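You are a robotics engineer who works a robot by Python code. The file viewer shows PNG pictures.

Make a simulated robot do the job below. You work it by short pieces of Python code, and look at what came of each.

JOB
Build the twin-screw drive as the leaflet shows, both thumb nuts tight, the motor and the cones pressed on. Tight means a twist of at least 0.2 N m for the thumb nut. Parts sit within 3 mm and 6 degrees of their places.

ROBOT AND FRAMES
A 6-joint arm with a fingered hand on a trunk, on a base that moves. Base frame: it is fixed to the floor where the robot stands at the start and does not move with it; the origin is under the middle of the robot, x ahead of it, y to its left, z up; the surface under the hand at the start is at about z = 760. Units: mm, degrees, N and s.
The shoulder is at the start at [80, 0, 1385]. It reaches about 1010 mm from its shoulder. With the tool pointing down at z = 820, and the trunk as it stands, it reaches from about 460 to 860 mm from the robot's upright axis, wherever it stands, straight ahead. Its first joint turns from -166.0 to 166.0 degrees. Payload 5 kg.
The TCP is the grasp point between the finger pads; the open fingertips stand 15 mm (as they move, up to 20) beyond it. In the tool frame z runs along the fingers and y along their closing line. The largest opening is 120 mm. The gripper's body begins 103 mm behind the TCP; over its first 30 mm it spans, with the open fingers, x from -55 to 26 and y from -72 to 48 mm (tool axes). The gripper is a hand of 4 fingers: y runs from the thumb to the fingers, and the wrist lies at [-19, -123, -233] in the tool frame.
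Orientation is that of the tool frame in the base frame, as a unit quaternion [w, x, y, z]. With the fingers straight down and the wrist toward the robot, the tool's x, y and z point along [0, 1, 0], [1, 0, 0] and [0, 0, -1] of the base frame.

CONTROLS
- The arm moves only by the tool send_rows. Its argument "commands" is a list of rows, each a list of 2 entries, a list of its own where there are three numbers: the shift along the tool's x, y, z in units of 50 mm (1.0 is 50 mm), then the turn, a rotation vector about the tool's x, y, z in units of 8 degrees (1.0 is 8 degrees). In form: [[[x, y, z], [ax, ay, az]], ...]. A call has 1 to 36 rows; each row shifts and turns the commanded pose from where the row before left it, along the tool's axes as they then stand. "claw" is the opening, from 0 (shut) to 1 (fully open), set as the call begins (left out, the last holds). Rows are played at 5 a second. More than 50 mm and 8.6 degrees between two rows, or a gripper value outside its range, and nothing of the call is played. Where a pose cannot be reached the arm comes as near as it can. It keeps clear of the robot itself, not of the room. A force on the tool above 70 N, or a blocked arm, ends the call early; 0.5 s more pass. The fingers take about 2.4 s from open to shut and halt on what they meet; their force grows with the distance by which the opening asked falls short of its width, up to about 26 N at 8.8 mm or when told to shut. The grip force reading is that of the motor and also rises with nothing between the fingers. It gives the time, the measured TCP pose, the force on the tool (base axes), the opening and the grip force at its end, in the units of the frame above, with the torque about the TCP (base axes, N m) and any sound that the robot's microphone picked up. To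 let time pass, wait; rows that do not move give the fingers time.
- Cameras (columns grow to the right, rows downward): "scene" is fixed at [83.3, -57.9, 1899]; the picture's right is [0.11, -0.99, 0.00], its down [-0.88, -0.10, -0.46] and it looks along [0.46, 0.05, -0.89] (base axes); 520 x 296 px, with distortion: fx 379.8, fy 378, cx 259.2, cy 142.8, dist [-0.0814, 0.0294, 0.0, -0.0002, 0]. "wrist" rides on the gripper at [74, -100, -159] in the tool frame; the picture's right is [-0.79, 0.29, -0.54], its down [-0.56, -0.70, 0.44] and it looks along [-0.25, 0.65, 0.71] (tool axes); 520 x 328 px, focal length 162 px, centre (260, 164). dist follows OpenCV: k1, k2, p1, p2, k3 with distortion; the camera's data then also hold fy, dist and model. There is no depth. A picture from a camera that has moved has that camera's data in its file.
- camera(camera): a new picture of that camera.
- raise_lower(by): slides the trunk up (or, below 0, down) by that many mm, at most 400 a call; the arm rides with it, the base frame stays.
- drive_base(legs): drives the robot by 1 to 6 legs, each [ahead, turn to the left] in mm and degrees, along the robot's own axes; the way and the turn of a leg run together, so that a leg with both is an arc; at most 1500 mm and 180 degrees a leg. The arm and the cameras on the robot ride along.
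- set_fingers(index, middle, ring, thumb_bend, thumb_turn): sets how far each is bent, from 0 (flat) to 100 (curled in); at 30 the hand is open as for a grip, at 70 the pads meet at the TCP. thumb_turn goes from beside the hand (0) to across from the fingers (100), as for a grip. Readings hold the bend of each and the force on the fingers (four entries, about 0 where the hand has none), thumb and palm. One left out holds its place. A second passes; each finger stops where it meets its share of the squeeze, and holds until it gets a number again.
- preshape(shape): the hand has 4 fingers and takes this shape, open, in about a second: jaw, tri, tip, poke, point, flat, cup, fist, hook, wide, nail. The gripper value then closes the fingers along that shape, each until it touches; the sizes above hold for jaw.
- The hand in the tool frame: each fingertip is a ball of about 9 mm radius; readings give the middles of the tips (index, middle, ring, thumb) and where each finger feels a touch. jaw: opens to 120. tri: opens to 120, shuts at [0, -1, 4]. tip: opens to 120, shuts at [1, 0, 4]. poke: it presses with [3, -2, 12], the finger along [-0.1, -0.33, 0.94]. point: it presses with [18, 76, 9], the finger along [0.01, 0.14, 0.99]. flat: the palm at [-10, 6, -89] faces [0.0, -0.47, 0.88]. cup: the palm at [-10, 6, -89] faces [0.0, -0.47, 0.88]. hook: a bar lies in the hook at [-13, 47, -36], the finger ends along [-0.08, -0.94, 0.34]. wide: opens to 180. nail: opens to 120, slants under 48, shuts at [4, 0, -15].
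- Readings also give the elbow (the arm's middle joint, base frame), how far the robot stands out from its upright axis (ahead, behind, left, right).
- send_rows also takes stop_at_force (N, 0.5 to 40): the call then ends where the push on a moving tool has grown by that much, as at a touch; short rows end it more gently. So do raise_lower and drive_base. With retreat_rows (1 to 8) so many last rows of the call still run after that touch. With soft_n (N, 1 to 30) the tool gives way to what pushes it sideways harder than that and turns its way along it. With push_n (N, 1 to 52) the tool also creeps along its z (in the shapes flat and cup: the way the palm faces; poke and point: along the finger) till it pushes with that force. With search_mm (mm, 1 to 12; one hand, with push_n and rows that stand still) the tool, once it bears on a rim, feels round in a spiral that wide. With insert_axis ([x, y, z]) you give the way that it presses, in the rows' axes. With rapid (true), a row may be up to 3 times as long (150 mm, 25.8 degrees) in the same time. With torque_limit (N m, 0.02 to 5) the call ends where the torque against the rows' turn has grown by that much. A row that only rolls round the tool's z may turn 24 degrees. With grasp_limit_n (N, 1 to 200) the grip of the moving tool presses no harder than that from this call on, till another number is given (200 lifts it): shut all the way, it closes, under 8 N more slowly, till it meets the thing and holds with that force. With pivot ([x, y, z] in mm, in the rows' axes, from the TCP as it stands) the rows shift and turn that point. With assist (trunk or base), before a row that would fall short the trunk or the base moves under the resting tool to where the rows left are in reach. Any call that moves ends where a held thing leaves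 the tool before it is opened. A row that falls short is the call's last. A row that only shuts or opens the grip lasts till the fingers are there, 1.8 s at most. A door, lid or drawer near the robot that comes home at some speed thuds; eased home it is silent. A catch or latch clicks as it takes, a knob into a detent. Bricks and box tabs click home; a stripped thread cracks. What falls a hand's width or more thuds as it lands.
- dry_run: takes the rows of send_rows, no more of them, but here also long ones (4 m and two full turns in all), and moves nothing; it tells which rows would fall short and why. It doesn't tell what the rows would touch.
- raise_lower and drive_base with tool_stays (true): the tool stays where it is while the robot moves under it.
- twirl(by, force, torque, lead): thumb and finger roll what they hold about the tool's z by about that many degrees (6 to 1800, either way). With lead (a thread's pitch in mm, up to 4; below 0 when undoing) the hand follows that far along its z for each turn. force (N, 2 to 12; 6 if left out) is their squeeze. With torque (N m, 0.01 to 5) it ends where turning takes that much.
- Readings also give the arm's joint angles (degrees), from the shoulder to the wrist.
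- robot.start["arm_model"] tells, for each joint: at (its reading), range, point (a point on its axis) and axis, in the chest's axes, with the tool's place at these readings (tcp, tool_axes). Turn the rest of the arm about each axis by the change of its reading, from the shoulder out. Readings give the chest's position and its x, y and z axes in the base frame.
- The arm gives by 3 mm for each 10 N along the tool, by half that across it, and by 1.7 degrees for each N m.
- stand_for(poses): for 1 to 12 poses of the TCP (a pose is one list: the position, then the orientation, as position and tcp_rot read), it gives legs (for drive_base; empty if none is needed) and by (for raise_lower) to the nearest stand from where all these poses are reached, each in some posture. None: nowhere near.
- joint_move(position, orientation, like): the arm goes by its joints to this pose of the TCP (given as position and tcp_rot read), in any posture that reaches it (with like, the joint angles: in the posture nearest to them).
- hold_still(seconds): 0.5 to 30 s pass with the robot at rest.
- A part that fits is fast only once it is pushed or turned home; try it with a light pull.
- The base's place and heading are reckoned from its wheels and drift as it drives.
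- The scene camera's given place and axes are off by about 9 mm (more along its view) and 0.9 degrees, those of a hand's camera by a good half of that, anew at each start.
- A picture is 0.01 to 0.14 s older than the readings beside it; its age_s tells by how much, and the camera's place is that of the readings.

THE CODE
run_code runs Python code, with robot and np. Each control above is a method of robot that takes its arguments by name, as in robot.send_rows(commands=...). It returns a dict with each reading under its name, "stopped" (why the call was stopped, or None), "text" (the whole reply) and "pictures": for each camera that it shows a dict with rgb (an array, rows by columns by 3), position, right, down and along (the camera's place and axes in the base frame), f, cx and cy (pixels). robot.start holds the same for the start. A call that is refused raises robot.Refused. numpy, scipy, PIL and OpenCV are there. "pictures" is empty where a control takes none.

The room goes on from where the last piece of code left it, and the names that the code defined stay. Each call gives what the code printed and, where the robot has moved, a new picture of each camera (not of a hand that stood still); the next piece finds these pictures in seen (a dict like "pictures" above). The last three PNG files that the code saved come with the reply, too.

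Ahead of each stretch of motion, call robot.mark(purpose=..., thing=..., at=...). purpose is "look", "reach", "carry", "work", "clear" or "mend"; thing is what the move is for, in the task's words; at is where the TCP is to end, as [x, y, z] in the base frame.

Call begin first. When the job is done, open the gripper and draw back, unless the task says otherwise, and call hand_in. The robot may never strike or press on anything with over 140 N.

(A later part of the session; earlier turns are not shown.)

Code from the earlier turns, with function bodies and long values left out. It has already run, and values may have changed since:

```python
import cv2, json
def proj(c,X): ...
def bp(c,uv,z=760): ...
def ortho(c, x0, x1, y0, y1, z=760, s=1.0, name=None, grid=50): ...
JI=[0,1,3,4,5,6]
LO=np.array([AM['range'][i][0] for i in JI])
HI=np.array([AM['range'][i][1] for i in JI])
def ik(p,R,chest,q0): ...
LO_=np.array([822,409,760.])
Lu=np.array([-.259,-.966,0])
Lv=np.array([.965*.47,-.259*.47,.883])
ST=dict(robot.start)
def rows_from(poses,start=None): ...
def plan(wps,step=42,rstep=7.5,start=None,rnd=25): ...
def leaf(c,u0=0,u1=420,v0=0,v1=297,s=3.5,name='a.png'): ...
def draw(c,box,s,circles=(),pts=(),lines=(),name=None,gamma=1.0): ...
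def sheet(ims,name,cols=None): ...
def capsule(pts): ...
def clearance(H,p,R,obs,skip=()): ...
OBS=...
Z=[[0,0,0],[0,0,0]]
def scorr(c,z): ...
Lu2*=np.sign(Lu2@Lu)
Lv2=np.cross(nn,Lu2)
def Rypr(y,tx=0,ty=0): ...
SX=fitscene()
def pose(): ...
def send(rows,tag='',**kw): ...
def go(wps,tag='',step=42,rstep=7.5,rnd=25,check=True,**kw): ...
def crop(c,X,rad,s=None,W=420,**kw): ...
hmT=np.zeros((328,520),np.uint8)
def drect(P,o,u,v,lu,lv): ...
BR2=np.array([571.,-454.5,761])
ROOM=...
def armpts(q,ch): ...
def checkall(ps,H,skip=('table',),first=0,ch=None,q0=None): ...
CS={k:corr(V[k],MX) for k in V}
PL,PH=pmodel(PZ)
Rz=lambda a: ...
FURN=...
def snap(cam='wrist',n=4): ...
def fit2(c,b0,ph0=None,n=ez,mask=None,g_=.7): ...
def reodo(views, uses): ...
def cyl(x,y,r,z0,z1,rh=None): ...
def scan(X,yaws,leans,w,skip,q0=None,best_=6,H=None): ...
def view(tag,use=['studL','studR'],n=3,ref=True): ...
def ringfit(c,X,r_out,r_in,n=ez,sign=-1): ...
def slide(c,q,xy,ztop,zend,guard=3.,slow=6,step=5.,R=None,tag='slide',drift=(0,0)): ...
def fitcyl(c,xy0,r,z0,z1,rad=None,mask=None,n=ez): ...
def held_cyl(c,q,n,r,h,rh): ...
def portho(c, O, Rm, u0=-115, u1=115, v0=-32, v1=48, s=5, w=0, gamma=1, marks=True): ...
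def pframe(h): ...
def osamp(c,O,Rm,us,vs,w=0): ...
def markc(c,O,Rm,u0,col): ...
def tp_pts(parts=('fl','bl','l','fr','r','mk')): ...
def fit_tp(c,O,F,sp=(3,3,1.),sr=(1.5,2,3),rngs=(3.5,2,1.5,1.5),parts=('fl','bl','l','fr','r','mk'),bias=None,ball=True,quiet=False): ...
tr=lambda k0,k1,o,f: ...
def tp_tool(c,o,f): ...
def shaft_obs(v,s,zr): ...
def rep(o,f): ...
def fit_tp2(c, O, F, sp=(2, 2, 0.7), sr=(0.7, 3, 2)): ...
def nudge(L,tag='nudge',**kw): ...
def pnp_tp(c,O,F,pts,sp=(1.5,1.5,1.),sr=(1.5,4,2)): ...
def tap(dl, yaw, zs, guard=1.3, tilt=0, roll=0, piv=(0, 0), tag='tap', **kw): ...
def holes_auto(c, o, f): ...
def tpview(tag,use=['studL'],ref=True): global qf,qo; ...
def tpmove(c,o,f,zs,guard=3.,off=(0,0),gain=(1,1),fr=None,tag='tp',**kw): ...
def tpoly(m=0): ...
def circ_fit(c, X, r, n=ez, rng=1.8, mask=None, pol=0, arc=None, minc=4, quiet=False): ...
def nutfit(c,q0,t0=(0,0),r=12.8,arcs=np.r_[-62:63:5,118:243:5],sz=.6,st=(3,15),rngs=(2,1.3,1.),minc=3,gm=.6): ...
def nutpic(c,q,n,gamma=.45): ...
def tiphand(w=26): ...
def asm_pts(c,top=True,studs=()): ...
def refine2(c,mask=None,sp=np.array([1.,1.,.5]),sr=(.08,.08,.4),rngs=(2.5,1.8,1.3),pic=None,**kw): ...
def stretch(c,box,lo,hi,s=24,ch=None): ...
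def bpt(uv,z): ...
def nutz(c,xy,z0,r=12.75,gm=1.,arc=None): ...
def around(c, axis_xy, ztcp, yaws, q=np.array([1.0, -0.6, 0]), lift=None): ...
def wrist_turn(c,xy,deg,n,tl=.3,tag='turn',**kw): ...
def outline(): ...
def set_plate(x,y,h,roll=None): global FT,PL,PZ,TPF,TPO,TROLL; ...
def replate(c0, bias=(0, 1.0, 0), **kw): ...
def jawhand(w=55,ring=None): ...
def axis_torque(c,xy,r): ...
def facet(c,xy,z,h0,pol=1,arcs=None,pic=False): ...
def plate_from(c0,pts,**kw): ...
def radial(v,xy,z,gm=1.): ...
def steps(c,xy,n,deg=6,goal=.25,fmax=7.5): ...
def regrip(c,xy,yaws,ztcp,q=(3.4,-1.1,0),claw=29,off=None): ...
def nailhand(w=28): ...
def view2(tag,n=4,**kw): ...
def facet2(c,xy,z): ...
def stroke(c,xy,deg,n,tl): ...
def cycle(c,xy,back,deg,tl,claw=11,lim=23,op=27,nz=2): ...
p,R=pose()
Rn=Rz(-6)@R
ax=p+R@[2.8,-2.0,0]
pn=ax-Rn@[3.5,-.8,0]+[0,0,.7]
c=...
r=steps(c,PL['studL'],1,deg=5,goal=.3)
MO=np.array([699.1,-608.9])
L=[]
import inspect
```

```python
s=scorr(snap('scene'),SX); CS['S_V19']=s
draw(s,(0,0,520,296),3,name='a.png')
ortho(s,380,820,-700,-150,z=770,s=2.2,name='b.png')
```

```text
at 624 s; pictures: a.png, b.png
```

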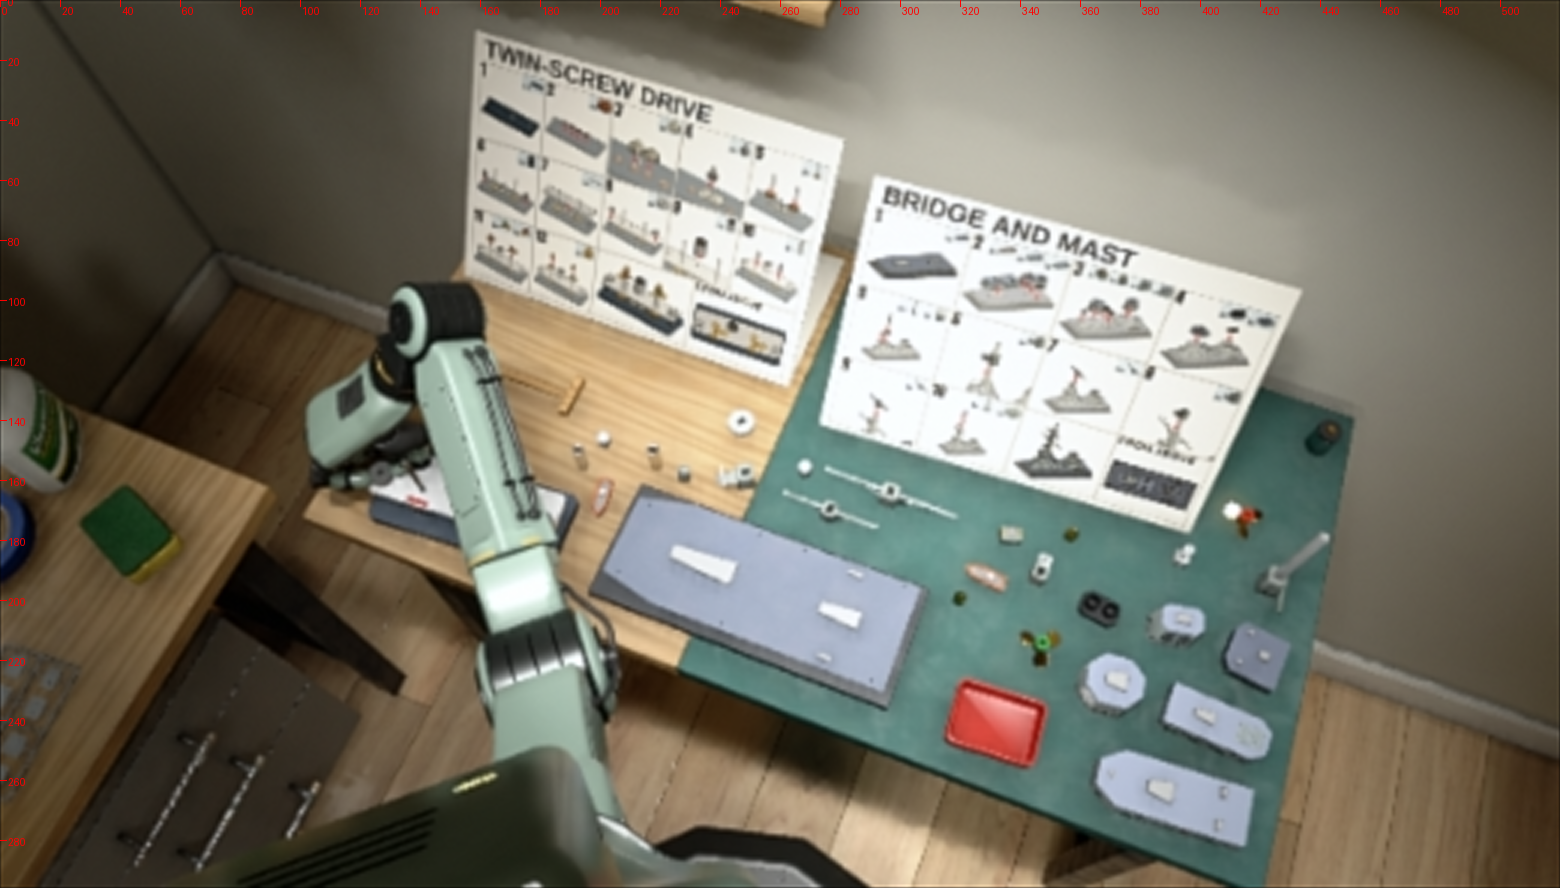

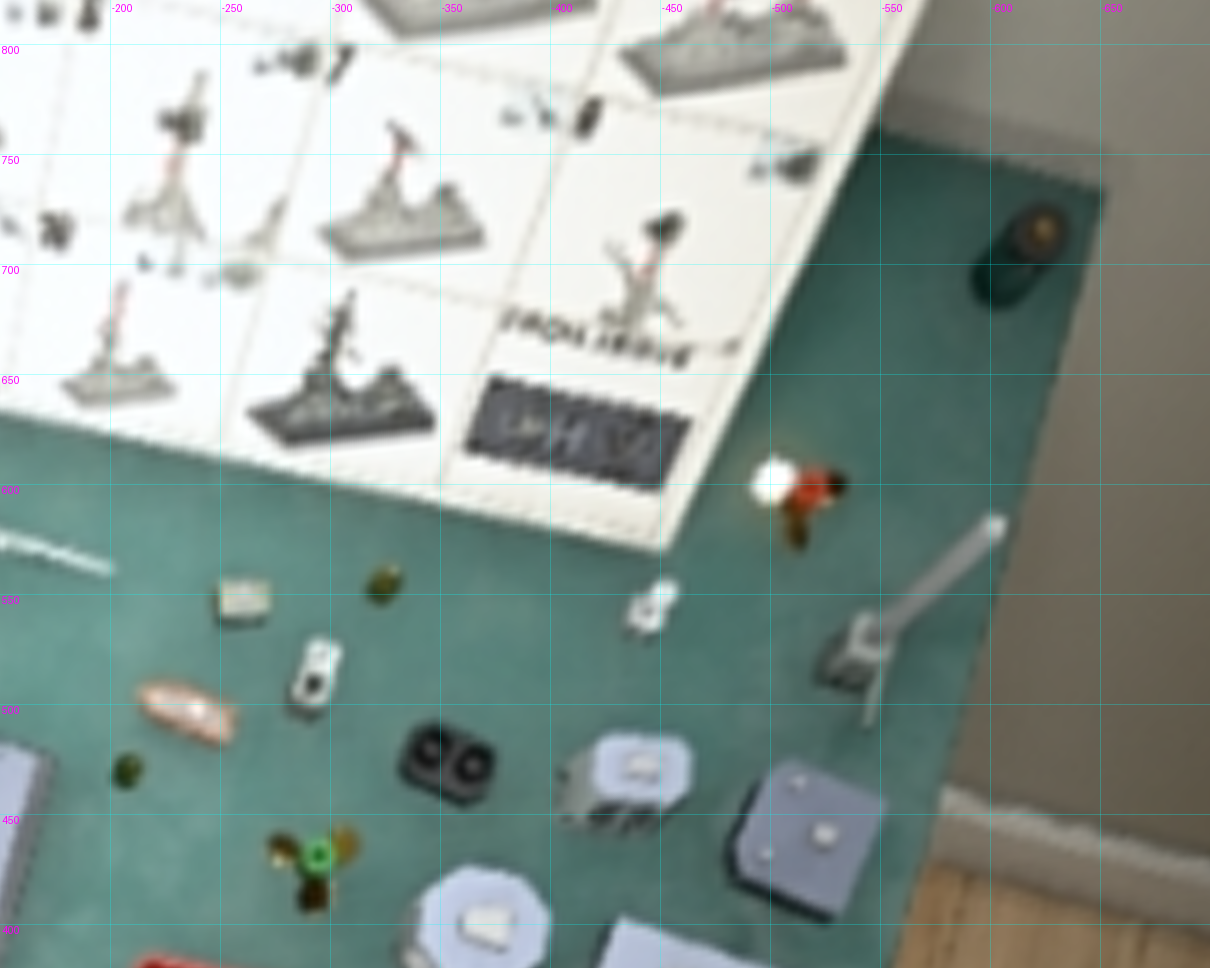

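```python
cen=LO_+210*Lu+60*Lv
L=[]
for k,c in CS.items():
    if k.startswith('S_') or 'dist' in c: continue
    try:
        P=np.array([LO_+u*Lu+v*Lv for u,v in ((250,90),(420,90),(250,170),(420,170),(0,0),(170,0),(0,90),(170,90))]); u=proj(c,P)
        ok=((u[:,0]>0)&(u[:,0]<520)&(u[:,1]>0)&(u[:,1]<328))
        a1=cv2.contourArea(cv2.convexHull(u[:4].astype(np.float32))) if ok[:4].all() else 0
        a2=cv2.contourArea(cv2.convexHull(u[4:].astype(np.float32))) if ok[4:].all() else 0
        L.append((k,round(a1),round(a2)))
    except Exception as e: pass
print(sorted(L,key=lambda x:-x[1])[:10]); print(sorted(L,key=lambda x:-x[2])[:10])
k1_=sorted(L,key=lambda x:-x[1])[0][0]; k2_=sorted(L,key=lambda x:-x[2])[0][0]
leaf(CS[k1_],0,420,0,190,3.5,'a.png'); leaf(CS[k2_],0,420,0,190,3.5,'b.png')
```

```text
[('E', 9497, 4675), ('L1', 7887, 4093), ('D', 7797, 4031), ('M', 5525, 2571), ('A', 5328, 0), ('U2', 5052, 4066), ('U3', 5013, 4044), ('U4', 4622, 3756), ('Q', 4393, 2820), ('S', 3938, 3890)]
[('C', 3169, 7914), ('K8', 0, 7013), ('K7', 0, 6993), ('T3', 3665, 6162), ('T2', 3656, 6158), ('K6', 0, 5915), ('T4', 3131, 5111), ('K2', 0, 4732), ('E', 9497, 4675), ('K3', 0, 4666)]
at 624 s; pictures: a.png, b.png
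```

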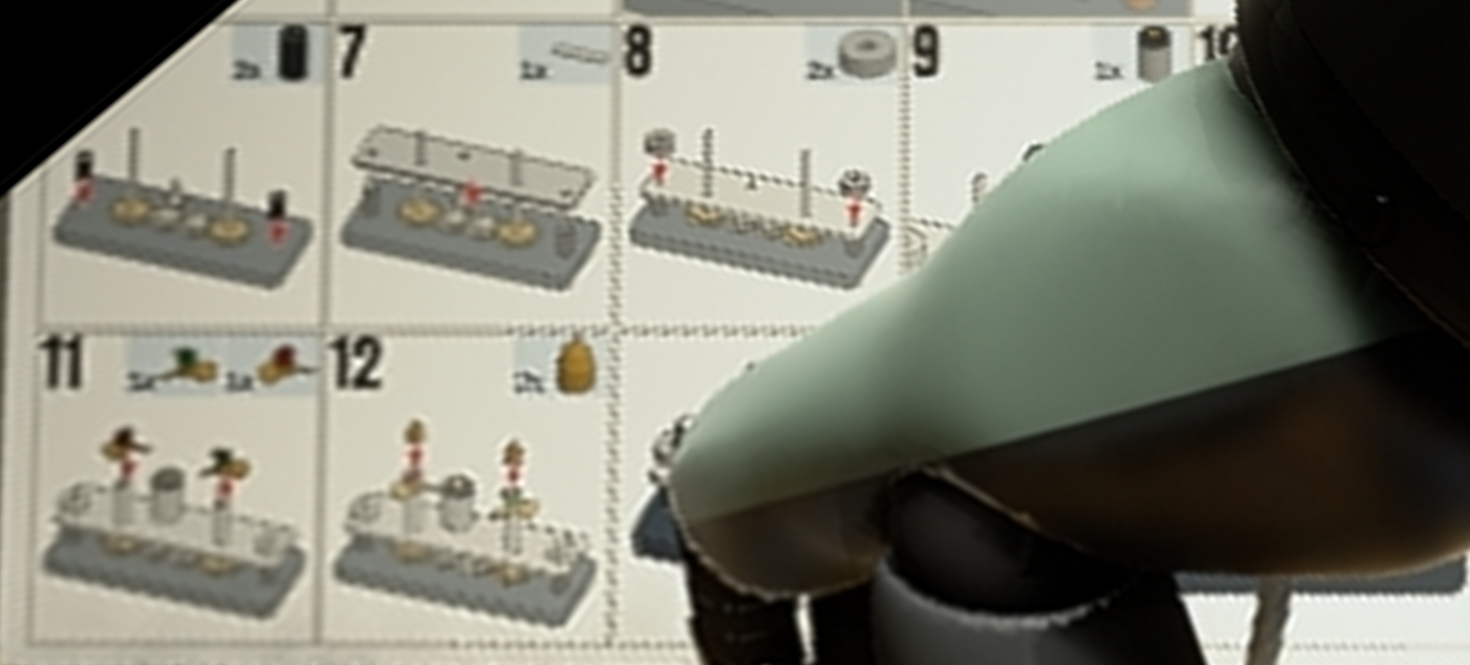

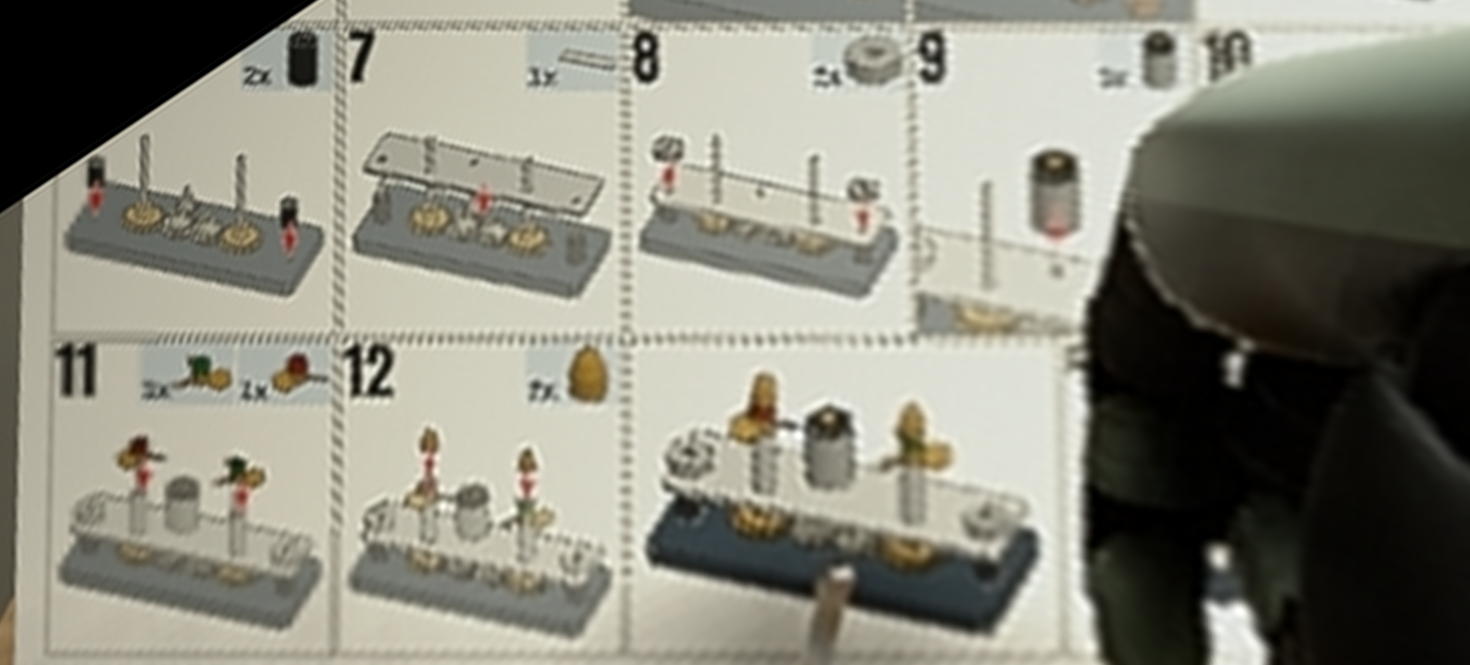

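```python
print(ST['stands out'],ST['robot x, y, heading'],ST['chest position'],ST['joint angles'])
def trihand(w=25):
    d=(w-26)/2
    H=capsule([((-.4,-23-d,3.3),9),((1,-38-.9*d,-20),11),((2,-50-.5*d,-66),14),((0,-45,-110),20)])+[np.array([0,-26-d,11.5,3.])]
    for x,z in ((8,4.5),(-14,5)):
        H+=capsule([((x,22+d,z),9),((x,31+.9*d,z-15.5),9.5),((x,43+.5*d,z-40),10.5),((x,40,-83),12)])+[np.array([x,24+d,z+7,3.])]
    H+=capsule([((-36,38,-84),11),((-36,28,-42),10.5),((-34,4,-42),9.5),((-33,-8,-65),9)])
    for x in (-40,-15,10):
        H+=capsule([((x,36,-90),15),((x,-15,-120),16),((x,-60,-145),18)])
    H+=capsule([((-19,-70,-180),36),((-19,-123,-233),50)])+capsule([((74,-100,-159),22),((30,-120,-200),15)])
    return np.array(H+capsule([((14,20,-95),15),((12,-30,-110),17),((10,-60,-140),19)]))
OBS['studL']=(*PL['studL'],13,818)
def clr(H,p,R,base,zc,q0,skip=(),top=2):
    Rb=Rz(base[2]); o=np.array([base[0],base[1],zc])
    q,e=ik(Rb.T@(np.array(p,float)-o),Rb.T@R,np.zeros(3),q0); A=armpts(q,np.zeros(3)); A[:,:3]=A[:,:3]@Rb.T+o
    S=np.r_[np.c_[H[:,:3]@R.T+p,H[:,3]],A]
    out=clearance(S,np.zeros(3),np.eye(3),OBS,skip)+[(round(float((f(S[:,:3])-S[:,3]).min()),1),k) for k,f in ROOM.items()]
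    return sorted(out)[:top],q.round().tolist(),round(e,1)
MO=np.array(MO[:2])
for base,zc in (((40,-40,-10),1200),):
    for yaw in (-90,-80,-70,-60,-50,-40,-30):
        R=Rypr(yaw); p=np.r_[MO,786]-R@[-3,1,4.5]
        print(yaw,clr(trihand(50),p,R,base,zc,[-35,50,0,60,0,-90,0],('motor','table'),3))
    for yaw in (0,15,30,45,60,70,80,90):
        R=Rypr(yaw); p=np.r_[PL['pin'],831]-R@[-3,1,4.5]
        print('place',yaw,clr(trihand(40),p,R,base,zc,[40,20,0,90,0,-85,0],('pinions','table'),3))
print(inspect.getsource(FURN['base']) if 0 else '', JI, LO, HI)
```

```text
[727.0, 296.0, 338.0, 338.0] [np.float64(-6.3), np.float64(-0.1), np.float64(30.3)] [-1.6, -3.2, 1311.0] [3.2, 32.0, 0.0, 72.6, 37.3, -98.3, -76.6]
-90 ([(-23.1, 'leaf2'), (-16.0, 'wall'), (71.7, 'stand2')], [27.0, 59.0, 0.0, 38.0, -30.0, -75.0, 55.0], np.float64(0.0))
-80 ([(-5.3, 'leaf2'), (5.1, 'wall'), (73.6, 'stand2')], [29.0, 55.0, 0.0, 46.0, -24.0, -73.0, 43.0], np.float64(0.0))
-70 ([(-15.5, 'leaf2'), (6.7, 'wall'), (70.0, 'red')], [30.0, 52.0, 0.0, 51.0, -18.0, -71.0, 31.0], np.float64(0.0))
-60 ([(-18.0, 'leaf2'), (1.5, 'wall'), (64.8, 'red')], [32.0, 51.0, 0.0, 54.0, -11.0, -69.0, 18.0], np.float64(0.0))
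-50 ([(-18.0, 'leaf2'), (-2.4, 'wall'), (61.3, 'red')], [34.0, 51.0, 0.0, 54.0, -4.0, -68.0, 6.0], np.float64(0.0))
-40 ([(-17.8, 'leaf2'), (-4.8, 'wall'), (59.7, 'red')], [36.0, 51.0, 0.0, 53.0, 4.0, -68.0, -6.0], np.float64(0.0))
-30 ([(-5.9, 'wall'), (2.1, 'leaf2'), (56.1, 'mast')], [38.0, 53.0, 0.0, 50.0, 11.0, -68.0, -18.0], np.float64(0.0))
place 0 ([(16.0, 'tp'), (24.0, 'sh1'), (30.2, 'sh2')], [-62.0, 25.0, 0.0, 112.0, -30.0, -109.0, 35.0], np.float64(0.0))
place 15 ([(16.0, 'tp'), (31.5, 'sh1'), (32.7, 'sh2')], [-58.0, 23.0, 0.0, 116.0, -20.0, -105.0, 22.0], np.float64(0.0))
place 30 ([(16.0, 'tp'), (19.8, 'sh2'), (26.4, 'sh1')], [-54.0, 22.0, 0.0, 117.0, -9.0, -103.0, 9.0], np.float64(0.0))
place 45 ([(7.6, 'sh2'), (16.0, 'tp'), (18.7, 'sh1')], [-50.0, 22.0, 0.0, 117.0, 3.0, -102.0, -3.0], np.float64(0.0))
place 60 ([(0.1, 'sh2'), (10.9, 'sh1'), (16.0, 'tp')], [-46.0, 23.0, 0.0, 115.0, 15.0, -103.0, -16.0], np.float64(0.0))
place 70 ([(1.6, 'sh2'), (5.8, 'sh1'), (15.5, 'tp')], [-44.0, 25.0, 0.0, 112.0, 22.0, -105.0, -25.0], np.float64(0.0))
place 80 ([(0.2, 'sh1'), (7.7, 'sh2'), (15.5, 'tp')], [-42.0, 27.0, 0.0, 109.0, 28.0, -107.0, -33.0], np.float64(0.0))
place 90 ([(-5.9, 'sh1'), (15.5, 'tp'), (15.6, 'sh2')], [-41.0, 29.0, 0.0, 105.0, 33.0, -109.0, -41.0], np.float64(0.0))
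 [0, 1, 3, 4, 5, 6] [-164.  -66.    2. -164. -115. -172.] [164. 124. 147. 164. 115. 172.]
at 624 s; pictures: none, as the robot has not moved
```

```python
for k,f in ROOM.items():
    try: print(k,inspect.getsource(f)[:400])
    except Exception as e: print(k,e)
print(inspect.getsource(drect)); print(BR2); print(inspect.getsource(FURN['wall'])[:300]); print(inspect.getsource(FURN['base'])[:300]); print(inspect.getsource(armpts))
s=CS['S_V19']
draw(s,(340,60,520,296),5,name='a.png',gamma=.7,circles=[(np.r_[MO,760],14),(np.r_[MO,799],14)])
```

```text
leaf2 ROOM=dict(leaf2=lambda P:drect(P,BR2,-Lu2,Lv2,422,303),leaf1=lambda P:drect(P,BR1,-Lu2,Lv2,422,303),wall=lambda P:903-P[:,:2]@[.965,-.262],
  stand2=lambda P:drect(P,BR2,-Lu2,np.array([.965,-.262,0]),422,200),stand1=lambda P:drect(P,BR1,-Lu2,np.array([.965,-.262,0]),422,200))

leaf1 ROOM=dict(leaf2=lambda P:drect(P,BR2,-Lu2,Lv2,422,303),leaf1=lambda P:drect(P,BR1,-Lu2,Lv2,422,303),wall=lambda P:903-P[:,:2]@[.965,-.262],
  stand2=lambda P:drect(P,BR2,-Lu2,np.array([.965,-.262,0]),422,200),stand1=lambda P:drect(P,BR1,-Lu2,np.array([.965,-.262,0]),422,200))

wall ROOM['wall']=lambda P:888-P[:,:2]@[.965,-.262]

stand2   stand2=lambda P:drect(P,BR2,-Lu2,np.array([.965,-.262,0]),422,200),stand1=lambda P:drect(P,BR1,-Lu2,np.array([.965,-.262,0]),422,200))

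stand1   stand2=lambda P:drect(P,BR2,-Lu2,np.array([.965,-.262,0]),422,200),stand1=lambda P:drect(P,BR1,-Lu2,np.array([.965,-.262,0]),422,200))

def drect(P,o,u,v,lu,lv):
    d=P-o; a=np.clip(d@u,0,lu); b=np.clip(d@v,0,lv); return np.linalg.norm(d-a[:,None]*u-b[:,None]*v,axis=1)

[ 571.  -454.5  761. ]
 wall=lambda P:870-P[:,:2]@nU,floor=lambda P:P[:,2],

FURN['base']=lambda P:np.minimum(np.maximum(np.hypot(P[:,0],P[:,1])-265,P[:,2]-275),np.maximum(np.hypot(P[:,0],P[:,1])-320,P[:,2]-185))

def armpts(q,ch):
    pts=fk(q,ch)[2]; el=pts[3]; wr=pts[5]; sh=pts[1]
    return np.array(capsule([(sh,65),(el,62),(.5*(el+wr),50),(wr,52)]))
at 624 s; pictures: a.png
```

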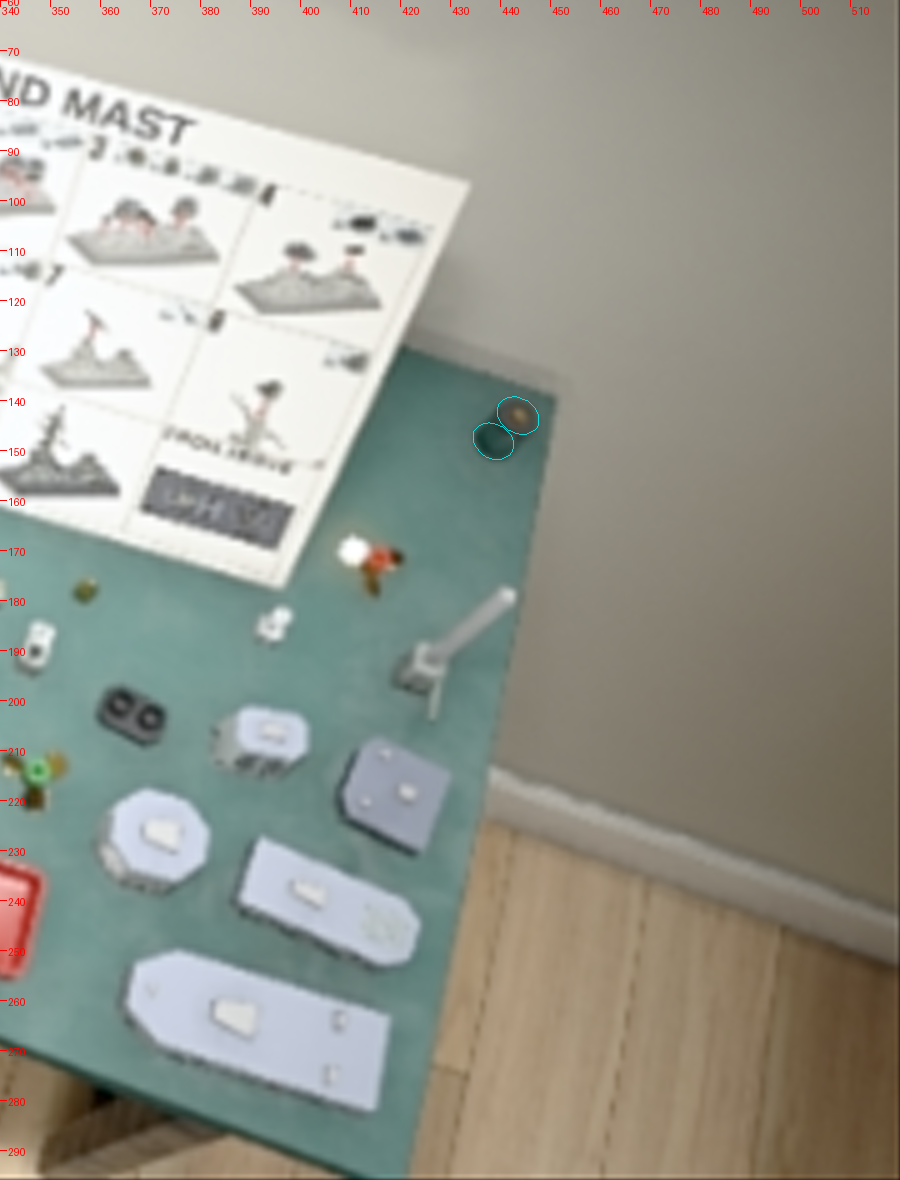

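```python
nW=np.array([.965,-.262])
print(Lu2,Lv2)
for nm,uv,z in (('floor',(440,223.2),0),('floor',(480,239.5),0),('floor',(515,252),0),('table back',(425,130),760),('table back',(450,139),760)):
    X=bp(s,uv,z); print(nm,X.round(1),(X[:2]@nW).round(1))
# skirting's top back edge for several heights
for h in (60,80,100):
    print(h,[(bp(s,uv,h)[:2]@nW).round(1) for uv in ((440,213.5),(480,229),(515,241.5))],[(bp(s,uv,h)[:2]@nW).round(1) for uv in ((440,216),(480,231.5),(515,244.5))])
cor=[BR2,BR2+303*Lv2,BR2+303*Lv2-422*Lu2,BR2-422*Lu2,BR2]; print(np.round(cor))
draw(s,(250,40,520,296),4,name='a.png',gamma=.8,lines=[cor])
# wrist pictures that saw that corner
L=[]
for k,c in CS.items():
    if 'dist' in c: continue
    u=proj(c,np.r_[MO,780])
    if 0<u[0]<520 and 0<u[1]<328: L.append((round(np.linalg.norm(c['position']-np.r_[MO,780])),k,u.round().tolist()))
print(sorted(L)[:12])
```

```text
[-0.26016648 -0.96556377  0.        ] [ 0.47838039 -0.12889728  0.86864129]
floor [ 674.4 -941.5    0. ] 897.5
floor [  608.  -1144.1     0. ] 886.5
floor [  560.  -1319.8     0. ] 886.2
table back [ 766.2 -567.6  760. ] 888.1
table back [ 740.1 -653.3  760. ] 885.4
60 [np.float64(922.4), np.float64(915.2), np.float64(914.6)] [np.float64(909.3), np.float64(902.3), np.float64(899.1)]
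80 [np.float64(913.3), np.float64(906.2), np.float64(905.6)] [np.float64(900.3), np.float64(893.4), np.float64(890.3)]
100 [np.float64(904.2), np.float64(897.2), np.float64(896.5)] [np.float64(891.4), np.float64(884.5), np.float64(881.4)]
[[ 571. -454.  761.]
 [ 716. -494. 1024.]
 [ 826.  -86. 1024.]
 [ 681.  -47.  761.]
 [ 571. -454.  761.]]
[(277, 'U', [277.0, 195.0]), (298, 'X2', [121.0, 60.0]), (300, 'X3', [120.0, 62.0]), (322, 'P', [290.0, 114.0]), (335, 'O', [283.0, 131.0]), (336, 'X', [121.0, 85.0]), (425, 'V2', [283.0, 70.0]), (425, 'V3', [283.0, 70.0]), (433, 'N', [255.0, 166.0]), (441, 'V4', [272.0, 86.0]), (443, 'V1', [281.0, 85.0]), (585, 'I', [316.0, 82.0])]
at 624 s; pictures: a.png
```

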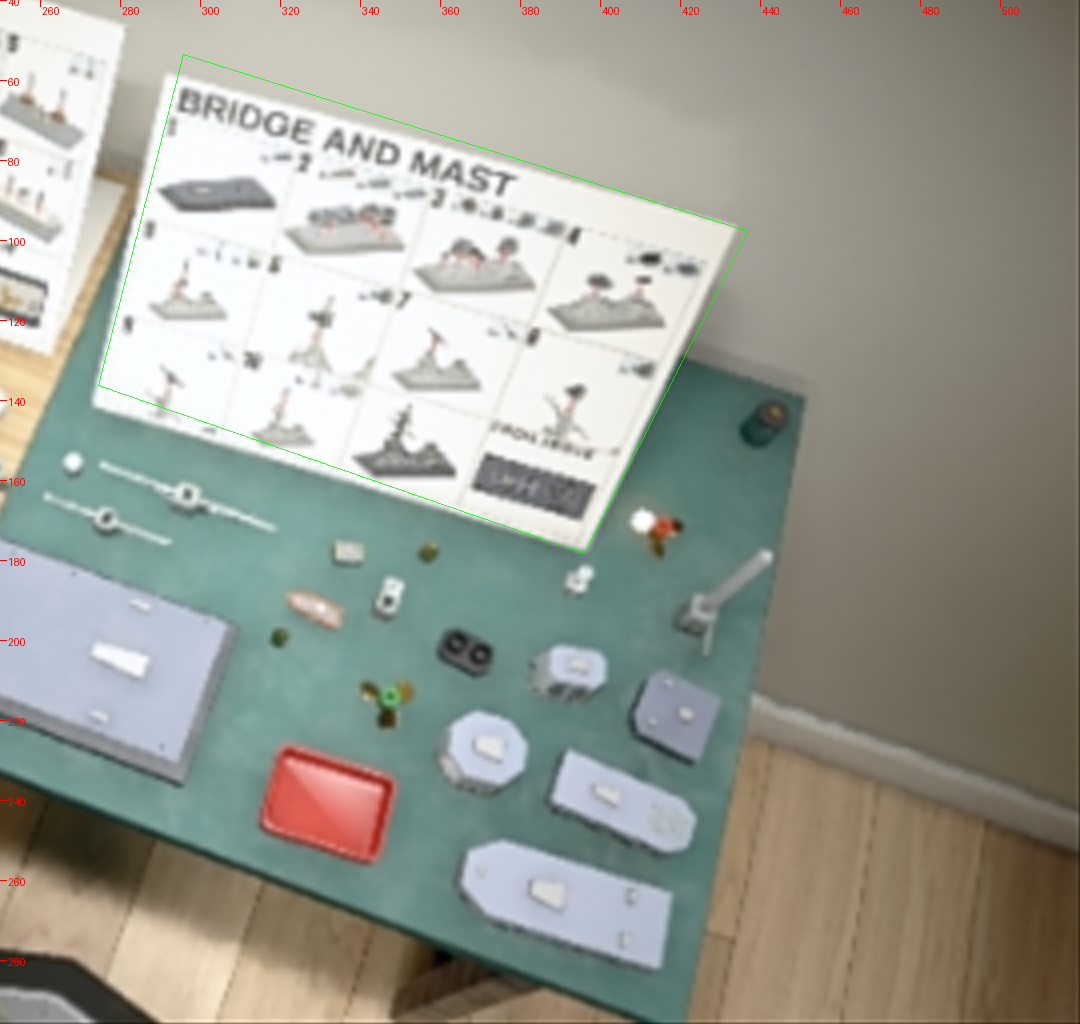

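```python
ROOM['wall']=lambda P:895-P[:,:2]@nW
PTR=np.array([-3,.8,4.5])
base,zc=(-6.3,0,-5),1200
for ty in (0,8,15,-8,-15):
    for yaw in (-80,-70,-60,-50,-40,-25,-15):
        R=Rypr(yaw,0,ty); p=np.r_[MO,781]-R@PTR
        print(ty,yaw,clr(trihand(46),p,R,base,zc,[35,50,0,60,0,-90,0],('motor','table'),3))
```

```text
0 -80 ([(-7.3, 'leaf2'), (12.1, 'wall'), (72.4, 'stand2')], [35.0, 70.0, 0.0, 12.0, -29.0, -51.0, 52.0], np.float64(21.8))
0 -70 ([(-12.9, 'leaf2'), (14.1, 'wall'), (69.4, 'red')], [36.0, 70.0, 0.0, 12.0, -22.0, -48.0, 39.0], np.float64(15.3))
0 -60 ([(-15.4, 'leaf2'), (9.1, 'wall'), (64.3, 'red')], [38.0, 70.0, 0.0, 12.0, -15.0, -45.0, 24.0], np.float64(11.3))
0 -50 ([(-17.3, 'leaf2'), (5.3, 'wall'), (60.9, 'red')], [39.0, 70.0, 0.0, 12.0, -5.0, -44.0, 9.0], np.float64(10.2))
0 -40 ([(-18.5, 'leaf2'), (2.9, 'wall'), (59.3, 'red')], [41.0, 70.0, 0.0, 12.0, 5.0, -43.0, -8.0], np.float64(12.2))
0 -25 ([(2.0, 'wall'), (10.4, 'leaf2'), (57.6, 'mast')], [43.0, 70.0, 0.0, 12.0, 18.0, -45.0, -31.0], np.float64(20.2))
0 -15 ([(3.1, 'wall'), (31.2, 'leaf2'), (55.6, 'mast')], [44.0, 70.0, 0.0, 12.0, 25.0, -47.0, -44.0], np.float64(28.3))
8 -80 ([(-11.2, 'leaf2'), (25.4, 'wall'), (73.2, 'red')], [36.0, 70.0, 0.0, 12.0, -22.0, -48.0, 51.0], np.float64(8.6))
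8 -70 ([(-8.6, 'leaf2'), (18.8, 'wall'), (67.4, 'red')], [38.0, 70.0, 0.0, 12.0, -14.0, -45.0, 36.0], np.float64(5.6))
8 -60 ([(-7.7, 'leaf2'), (13.1, 'wall'), (62.9, 'red')], [40.0, 70.0, 0.0, 12.0, -4.0, -43.0, 20.0], np.float64(5.8))
8 -50 ([(-7.7, 'leaf2'), (8.5, 'wall'), (58.4, 'mast')], [42.0, 70.0, 0.0, 12.0, 6.0, -43.0, 4.0], np.float64(9.2))
8 -40 ([(5.3, 'wall'), (5.9, 'leaf2'), (53.2, 'mast')], [43.0, 70.0, 0.0, 12.0, 15.0, -44.0, -12.0], np.float64(15.6))
8 -25 ([(2.9, 'wall'), (33.4, 'leaf2'), (51.2, 'mast')], [45.0, 70.0, 0.0, 12.0, 26.0, -47.0, -33.0], np.float64(29.4))
8 -15 ([(3.1, 'wall'), (52.5, 'leaf2'), (52.6, 'mast')], [46.0, 70.0, 0.0, 12.0, 31.0, -49.0, -45.0], np.float64(40.6))
15 -80 ([(-5.2, 'leaf2'), (28.7, 'wall'), (67.3, 'mast')], [38.0, 65.0, 0.0, 22.0, -15.0, -50.0, 48.0], np.float64(0.0))
15 -70 ([(-2.4, 'leaf2'), (22.9, 'wall'), (57.2, 'mast')], [40.0, 65.0, 0.0, 21.0, -5.0, -47.0, 32.0], np.float64(0.0))
15 -60 ([(-0.0, 'leaf2'), (16.7, 'wall'), (50.7, 'mast')], [42.0, 70.0, 0.0, 12.0, 6.0, -42.0, 15.0], np.float64(2.4))
15 -50 ([(11.4, 'wall'), (11.8, 'leaf2'), (45.4, 'mast')], [44.0, 69.0, 0.0, 12.0, 16.0, -42.0, -1.0], np.float64(9.8))
15 -40 ([(7.4, 'wall'), (28.0, 'leaf2'), (44.0, 'mast')], [45.0, 69.0, 0.0, 12.0, 24.0, -44.0, -16.0], np.float64(19.8))
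15 -25 ([(3.8, 'wall'), (46.9, 'mast'), (54.4, 'leaf2')], [46.0, 69.0, 0.0, 12.0, 33.0, -48.0, -34.0], np.float64(38.1))
15 -15 ([(3.1, 'wall'), (50.8, 'mast'), (68.0, 'red')], [47.0, 70.0, 0.0, 12.0, 36.0, -51.0, -44.0], np.float64(51.7))
-8 -80 ([(-35.9, 'leaf2'), (-7.8, 'wall'), (70.7, 'stand2')], [33.0, 70.0, 0.0, 12.0, -34.0, -54.0, 52.0], np.float64(35.6))
-8 -70 ([(-18.0, 'leaf2'), (4.3, 'wall'), (71.3, 'red')], [34.0, 70.0, 0.0, 12.0, -30.0, -51.0, 40.0], np.float64(26.1))
-8 -60 ([(-12.6, 'leaf2'), (2.5, 'wall'), (65.6, 'red')], [35.0, 70.0, 0.0, 12.0, -24.0, -47.0, 28.0], np.float64(18.4))
-8 -50 ([(-15.2, 'leaf2'), (2.1, 'wall'), (61.4, 'red')], [37.0, 70.0, 0.0, 12.0, -16.0, -45.0, 13.0], np.float64(13.0))
-8 -40 ([(-19.3, 'leaf2'), (0.6, 'wall'), (59.0, 'red')], [38.0, 70.0, 0.0, 12.0, -6.0, -43.0, -3.0], np.float64(10.4))
-8 -25 ([(-8.1, 'leaf2'), (1.0, 'wall'), (59.2, 'red')], [41.0, 70.0, 0.0, 12.0, 9.0, -43.0, -27.0], np.float64(12.0))
-8 -15 ([(3.1, 'wall'), (12.6, 'leaf2'), (59.8, 'mast')], [42.0, 70.0, 0.0, 12.0, 18.0, -45.0, -43.0], np.float64(16.7))
-15 -80 ([(-42.7, 'leaf2'), (-23.9, 'wall'), (69.1, 'stand2')], [32.0, 70.0, 0.0, 12.0, -38.0, -56.0, 51.0], np.float64(48.0))
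-15 -70 ([(-43.3, 'leaf2'), (-4.7, 'wall'), (71.4, 'stand2')], [33.0, 70.0, 0.0, 12.0, -35.0, -53.0, 41.0], np.float64(36.2))
-15 -60 ([(-26.6, 'leaf2'), (-5.2, 'wall'), (66.6, 'red')], [33.0, 70.0, 0.0, 12.0, -31.0, -49.0, 30.0], np.float64(25.6))
-15 -50 ([(-13.2, 'leaf2'), (-4.2, 'wall'), (61.8, 'red')], [35.0, 70.0, 0.0, 12.0, -25.0, -46.0, 17.0], np.float64(16.8))
-15 -40 ([(-15.2, 'leaf2'), (-1.6, 'wall'), (58.7, 'red')], [36.0, 70.0, 0.0, 12.0, -16.0, -43.0, 2.0], np.float64(10.3))
-15 -25 ([(-17.3, 'leaf2'), (0.3, 'wall'), (57.9, 'red')], [39.0, 70.0, 0.0, 12.0, -0.0, -41.0, -24.0], np.float64(6.1))
-15 -15 ([(1.6, 'leaf2'), (3.1, 'wall'), (60.0, 'red')], [40.0, 70.0, 0.0, 12.0, 11.0, -42.0, -41.0], np.float64(7.2))
at 624 s; pictures: none, as the robot has not moved
```

```python
def basecl(b):
    a=np.radians(np.arange(0,360,5)); E=np.c_[np.cos(a),np.sin(a)]
    P=np.concatenate([np.c_[b[:2]+r*E,np.full(len(a),z)] for r,zs in ((338,(30,100,185)),(270,(230,280)),(170,(400,550,700,760,850))) for z in zs])
    return sorted((round(float(f(P).min())),k) for k,f in FURN.items() if k not in ('base','floor'))[:4]
TASK=[('motor',np.r_[MO,781],(-45,0,15)),('motorup',np.r_[MO,900],(-45,0,15)),('mplace',np.r_[PL['pin'],826],(20,0,15)),('mhover',np.r_[PL['pin'],900],(20,0,15)),
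 ('sl1',np.r_[581.3,209.8,790],(30,0,0)),('sl2',np.r_[590.2,129.4,790],(20,0,0)),('shL',np.r_[PL['shL'],915],(60,0,0)),('shL',np.r_[PL['shL'],915],(110,0,0)),('shR',np.r_[PL['shR'],915],(10,0,0)),('shR',np.r_[PL['shR'],915],(40,0,0)),
 ('red',np.r_[595.7,-515.8,778],(-45,0,0)),('green',np.r_[429.6,-293.6,778],(-30,0,0)),('cone1',np.r_[469.8,-207.5,778],(-15,0,0)),('cone2',np.r_[553,-326,778],(-30,0,0))]
for base,zc in (((72,-45,-30),1310),((72,-45,-30),1270),((50,-32,-30),1270),((60,-25,-20),1250)):
    print(base,zc,basecl(np.array(base,float)))
    for nm,X,o in TASK:
        R=Rypr(*o); az=np.degrees(np.arctan2(X[1]-base[1],X[0]-base[0]))-base[2]
        cl,q,e=clr(tiphand(30),X-R@PTR,R,base,zc,[-az,30,0,90,0,-90,0],tuple(OBS),1); print('  ',nm,o,q,e,cl)
```

```text
(72, -45, -30) 1310 [(80, 'top'), (101, 'legFR'), (124, 'apron'), (306, 'legFL')]
   motor (-45, 0, 15) [20.0, 42.0, 0.0, 49.0, 18.0, -56.0, -5.0] 0.0 [(15.6, 'wall')]
   motorup (-45, 0, 15) [20.0, 44.0, 0.0, 66.0, 15.0, -74.0, 1.0] 0.0 [(15.6, 'wall')]
   mplace (20, 0, 15) [-75.0, 10.0, 0.0, 110.0, -4.0, -80.0, 29.0] 0.0 [(218.6, 'leaf1')]
   mhover (20, 0, 15) [-75.0, 15.0, 0.0, 117.0, -4.0, -92.0, 28.0] 0.0 [(254.8, 'leaf1')]
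   sl1 (30, 0, 0) [-63.0, 6.0, 0.0, 110.0, -2.0, -80.0, 2.0] 0.0 [(141.7, 'leaf1')]
   sl2 (20, 0, 0) [-55.0, 2.0, 0.0, 115.0, -3.0, -81.0, 4.0] 0.0 [(117.2, 'leaf1')]
   shL (60, 0, 0) [-76.0, 22.0, 0.0, 111.0, 9.0, -97.0, -10.0] 0.0 [(297.6, 'leaf1')]
   shL (110, 0, 0) [-68.0, 32.0, 0.0, 94.0, 37.0, -108.0, -54.0] 0.0 [(299.4, 'leaf1')]
   shR (10, 0, 0) [-84.0, 15.0, 0.0, 123.0, -26.0, -107.0, 29.0] 0.0 [(289.7, 'leaf1')]
   shR (40, 0, 0) [-74.0, 13.0, 0.0, 126.0, -3.0, -102.0, 3.0] 0.0 [(288.4, 'leaf1')]
   red (-45, 0, 0) [15.0, 19.0, 0.0, 91.0, -0.0, -73.0, 0.0] 0.0 [(21.6, 'leaf2')]
   green (-30, 0, 0) [13.0, -18.0, 0.0, 132.0, 8.0, -78.0, -12.0] 0.0 [(137.2, 'leaf2')]
   cone1 (-15, 0, 0) [-3.0, -19.0, 0.0, 133.0, 8.0, -78.0, -12.0] 0.0 [(122.9, 'leaf2')]
   cone2 (-30, 0, 0) [3.0, -1.0, 0.0, 117.0, 2.0, -79.0, -3.0] 0.0 [(24.2, 'leaf2')]
(72, -45, -30) 1270 [(80, 'top'), (101, 'legFR'), (124, 'apron'), (306, 'legFL')]
   motor (-45, 0, 15) [20.0, 42.0, 0.0, 56.0, 17.0, -63.0, -3.0] 0.0 [(15.6, 'wall')]
   motorup (-45, 0, 15) [20.0, 46.0, 0.0, 69.0, 15.0, -79.0, 2.0] 0.0 [(15.6, 'wall')]
   mplace (20, 0, 15) [-75.0, 13.0, 0.0, 114.0, -4.0, -87.0, 29.0] 0.0 [(218.6, 'leaf1')]
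   mhover (20, 0, 15) [-75.0, 19.0, 0.0, 119.0, -4.0, -99.0, 28.0] 0.0 [(254.8, 'leaf1')]
   sl1 (30, 0, 0) [-63.0, 9.0, 0.0, 115.0, -2.0, -86.0, 2.0] 0.0 [(141.7, 'leaf1')]
   sl2 (20, 0, 0) [-55.0, 4.0, 0.0, 120.0, -3.0, -88.0, 4.0] 0.0 [(117.2, 'leaf1')]
   shL (60, 0, 0) [-76.0, 26.0, 0.0, 113.0, 9.0, -103.0, -10.0] 0.0 [(297.6, 'leaf1')]
   shL (110, 0, 0) [-68.0, 35.0, 0.0, 96.0, 38.0, -112.0, -51.0] 0.0 [(299.4, 'leaf1')]
   shR (10, 0, 0) [-84.0, 19.0, 0.0, 125.0, -27.0, -113.0, 26.0] 0.0 [(289.7, 'leaf1')]
   shR (40, 0, 0) [-74.0, 17.0, 0.0, 129.0, -3.0, -109.0, 3.0] 0.0 [(288.4, 'leaf1')]
   red (-45, 0, 0) [15.0, 21.0, 0.0, 95.0, -0.0, -79.0, 0.0] 0.0 [(21.6, 'leaf2')]
   green (-30, 0, 0) [13.0, -16.0, 0.0, 138.0, 8.0, -86.0, -11.0] 0.0 [(137.2, 'leaf2')]
   cone1 (-15, 0, 0) [-3.0, -16.0, 0.0, 138.0, 7.0, -86.0, -11.0] 0.0 [(122.9, 'leaf2')]
   cone2 (-30, 0, 0) [3.0, 1.0, 0.0, 122.0, 2.0, -86.0, -3.0] 0.0 [(24.2, 'leaf2')]
(50, -32, -30) 1270 [(104, 'top'), (123, 'legFR'), (148, 'apron'), (312, 'legFL')]
   motor (-45, 0, 15) [19.0, 47.0, 0.0, 46.0, 17.0, -58.0, -3.0] 0.0 [(15.6, 'wall')]
   motorup (-45, 0, 15) [19.0, 50.0, 0.0, 61.0, 15.0, -75.0, 2.0] 0.0 [(15.6, 'wall')]
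   mplace (20, 0, 15) [-71.0, 13.0, 0.0, 112.0, -2.0, -86.0, 26.0] 0.0 [(218.6, 'leaf1')]
   mhover (20, 0, 15) [-71.0, 20.0, 0.0, 118.0, -2.0, -98.0, 26.0] 0.0 [(254.8, 'leaf1')]
   sl1 (30, 0, 0) [-60.0, 10.0, 0.0, 113.0, 0.0, -86.0, -0.0] 0.0 [(141.7, 'leaf1')]
   sl2 (20, 0, 0) [-52.0, 6.0, 0.0, 117.0, -1.0, -87.0, 1.0] 0.0 [(117.2, 'leaf1')]
   shL (60, 0, 0) [-73.0, 27.0, 0.0, 112.0, 11.0, -102.0, -12.0] 0.0 [(297.6, 'leaf1')]
   shL (110, 0, 0) [-66.0, 36.0, 0.0, 94.0, 39.0, -113.0, -53.0] 0.0 [(299.4, 'leaf1')]
   shR (10, 0, 0) [-80.0, 19.0, 0.0, 125.0, -25.0, -112.0, 24.0] 0.0 [(289.7, 'leaf1')]
   shR (40, 0, 0) [-71.0, 18.0, 0.0, 127.0, -0.0, -108.0, 0.0] 0.0 [(288.4, 'leaf1')]
   red (-45, 0, 0) [14.0, 24.0, 0.0, 90.0, -0.0, -77.0, 1.0] 0.0 [(21.6, 'leaf2')]
   green (-30, 0, 0) [12.0, -12.0, 0.0, 135.0, 7.0, -86.0, -10.0] 0.0 [(137.2, 'leaf2')]
   cone1 (-15, 0, 0) [-2.0, -13.0, 0.0, 135.0, 8.0, -86.0, -11.0] 0.0 [(122.9, 'leaf2')]
   cone2 (-30, 0, 0) [3.0, 5.0, 0.0, 118.0, 2.0, -85.0, -3.0] 0.0 [(24.2, 'leaf2')]
(60, -25, -20) 1250 [(97, 'top'), (125, 'legFR'), (141, 'apron'), (300, 'legFL')]
   motor (-45, 0, 15) [31.0, 48.0, 0.0, 48.0, 18.0, -61.0, -5.0] 0.0 [(15.6, 'wall')]
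   motorup (-45, 0, 15) [31.0, 52.0, 0.0, 61.0, 16.0, -77.0, 0.0] 0.0 [(15.6, 'wall')]
   mplace (20, 0, 15) [-61.0, 12.0, 0.0, 119.0, -1.0, -91.0, 25.0] 0.0 [(218.6, 'leaf1')]
   mhover (20, 0, 15) [-61.0, 19.0, 0.0, 124.0, -1.0, -103.0, 25.0] 0.0 [(254.8, 'leaf1')]
   sl1 (30, 0, 0) [-48.0, 9.0, 0.0, 118.0, 1.0, -90.0, -1.0] 0.0 [(141.7, 'leaf1')]
   sl2 (20, 0, 0) [-40.0, 5.0, 0.0, 123.0, 0.0, -91.0, -0.0] 0.0 [(117.2, 'leaf1')]
   shL (60, 0, 0) [-62.0, 26.0, 0.0, 117.0, 11.0, -108.0, -11.0] 0.0 [(297.6, 'leaf1')]
   shL (110, 0, 0) [-55.0, 34.0, 0.0, 101.0, 41.0, -115.0, -50.0] 8.5 [(299.4, 'leaf1')]
   shR (10, 0, 0) [-70.0, 18.0, 0.0, 131.0, -26.0, -115.0, 22.0] 6.1 [(289.7, 'leaf1')]
   shR (40, 0, 0) [-60.0, 18.0, 0.0, 133.0, -0.0, -114.0, 0.0] 0.0 [(288.4, 'leaf1')]
   red (-45, 0, 0) [27.0, 25.0, 0.0, 91.0, 1.0, -80.0, -2.0] 0.0 [(21.6, 'leaf2')]
   green (-30, 0, 0) [27.0, -10.0, 0.0, 137.0, 10.0, -91.0, -14.0] 0.0 [(137.2, 'leaf2')]
   cone1 (-15, 0, 0) [13.0, -11.0, 0.0, 138.0, 11.0, -91.0, -15.0] 0.0 [(122.9, 'leaf2')]
   cone2 (-30, 0, 0) [17.0, 6.0, 0.0, 120.0, 4.0, -89.0, -6.0] 0.0 [(24.2, 'leaf2')]
at 624 s; pictures: none, as the robot has not moved
```

```python
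robot.mark(purpose='clear',thing='left thumb nut',at=[530,270,950])
r=send([Z],'open',claw=32/120,grasp_limit_n=10); print(r['finger forces'],r['fingertips'])
if max(np.abs(r['finger forces']).ravel())>.5:
    r=send([Z,Z],'open2'); print(r['finger forces'],r['fingertips'])
```

```text
t 625.3 p [524.81 412.44 800.3 ] ypr [111.1  -0.    0.1] F [0.6, 0.0, 0.5] M [0.0, 0.0, 0.03] w 32.4 gf 0.0 stop None
[0.0, 0.0, 0.0, 0.0, 0.0, 0.0] [[3.2, 24.6, -15.4], [-11.0, -4.1, -57.4], [-33.0, -7.5, -66.9], [3.5, -26.8, -17.3]]
at 625 s; pictures: scene, wrist
```

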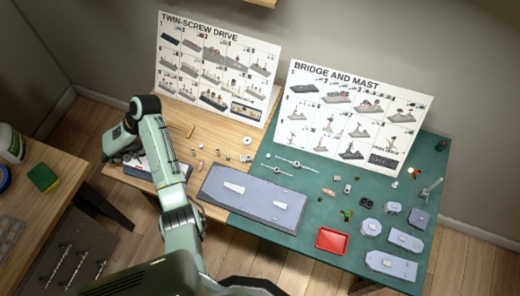

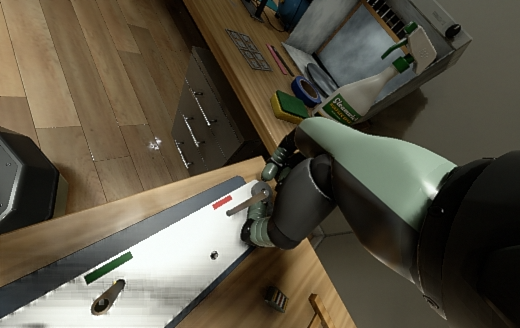

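```python
p0,R0_=pose()
RM=Rypr(-45,0,15); RM30=Rz(60)@RM
wps=[(p0+[3,2,45],R0_),(p0+[6,0,95],Rypr(105)),([529,340,940],Rypr(60,0,7)),([528,255,955],RM30)]
ps=plan(wps,rnd=15)
m,e=checkall(ps,nailhand(32),skip=('table','tp','plate','studL'))
if m>3 and e<1:
    r=go(wps,'leave',rnd=15)
    print(r['joint angles'],r['chest position'])
```

```text
ik 0.0 j6 106 n 16 sh1:12 sh1:15 sh1:35 sh1:38 sh1:44 sh1:52 sh1:61 sh1:67 sh1:74 sh1:79 sh2:79 sh2:80 sh2:82 sh2:85 sh2:88 sh2:90
t 629.0 p [526.9  255.85 955.6 ] ypr [14.9  0.2 15. ] F [-0.2, -0.1, 1.1] M [-0.01, 0.04, 0.02] w 32.2 gf 0.1 stop None
[13.4, 15.2, 0.0, 127.7, 11.1, -104.4, 13.6] [-2.9, -5.2, 1311.3]
at 629 s; pictures: scene, wrist
```

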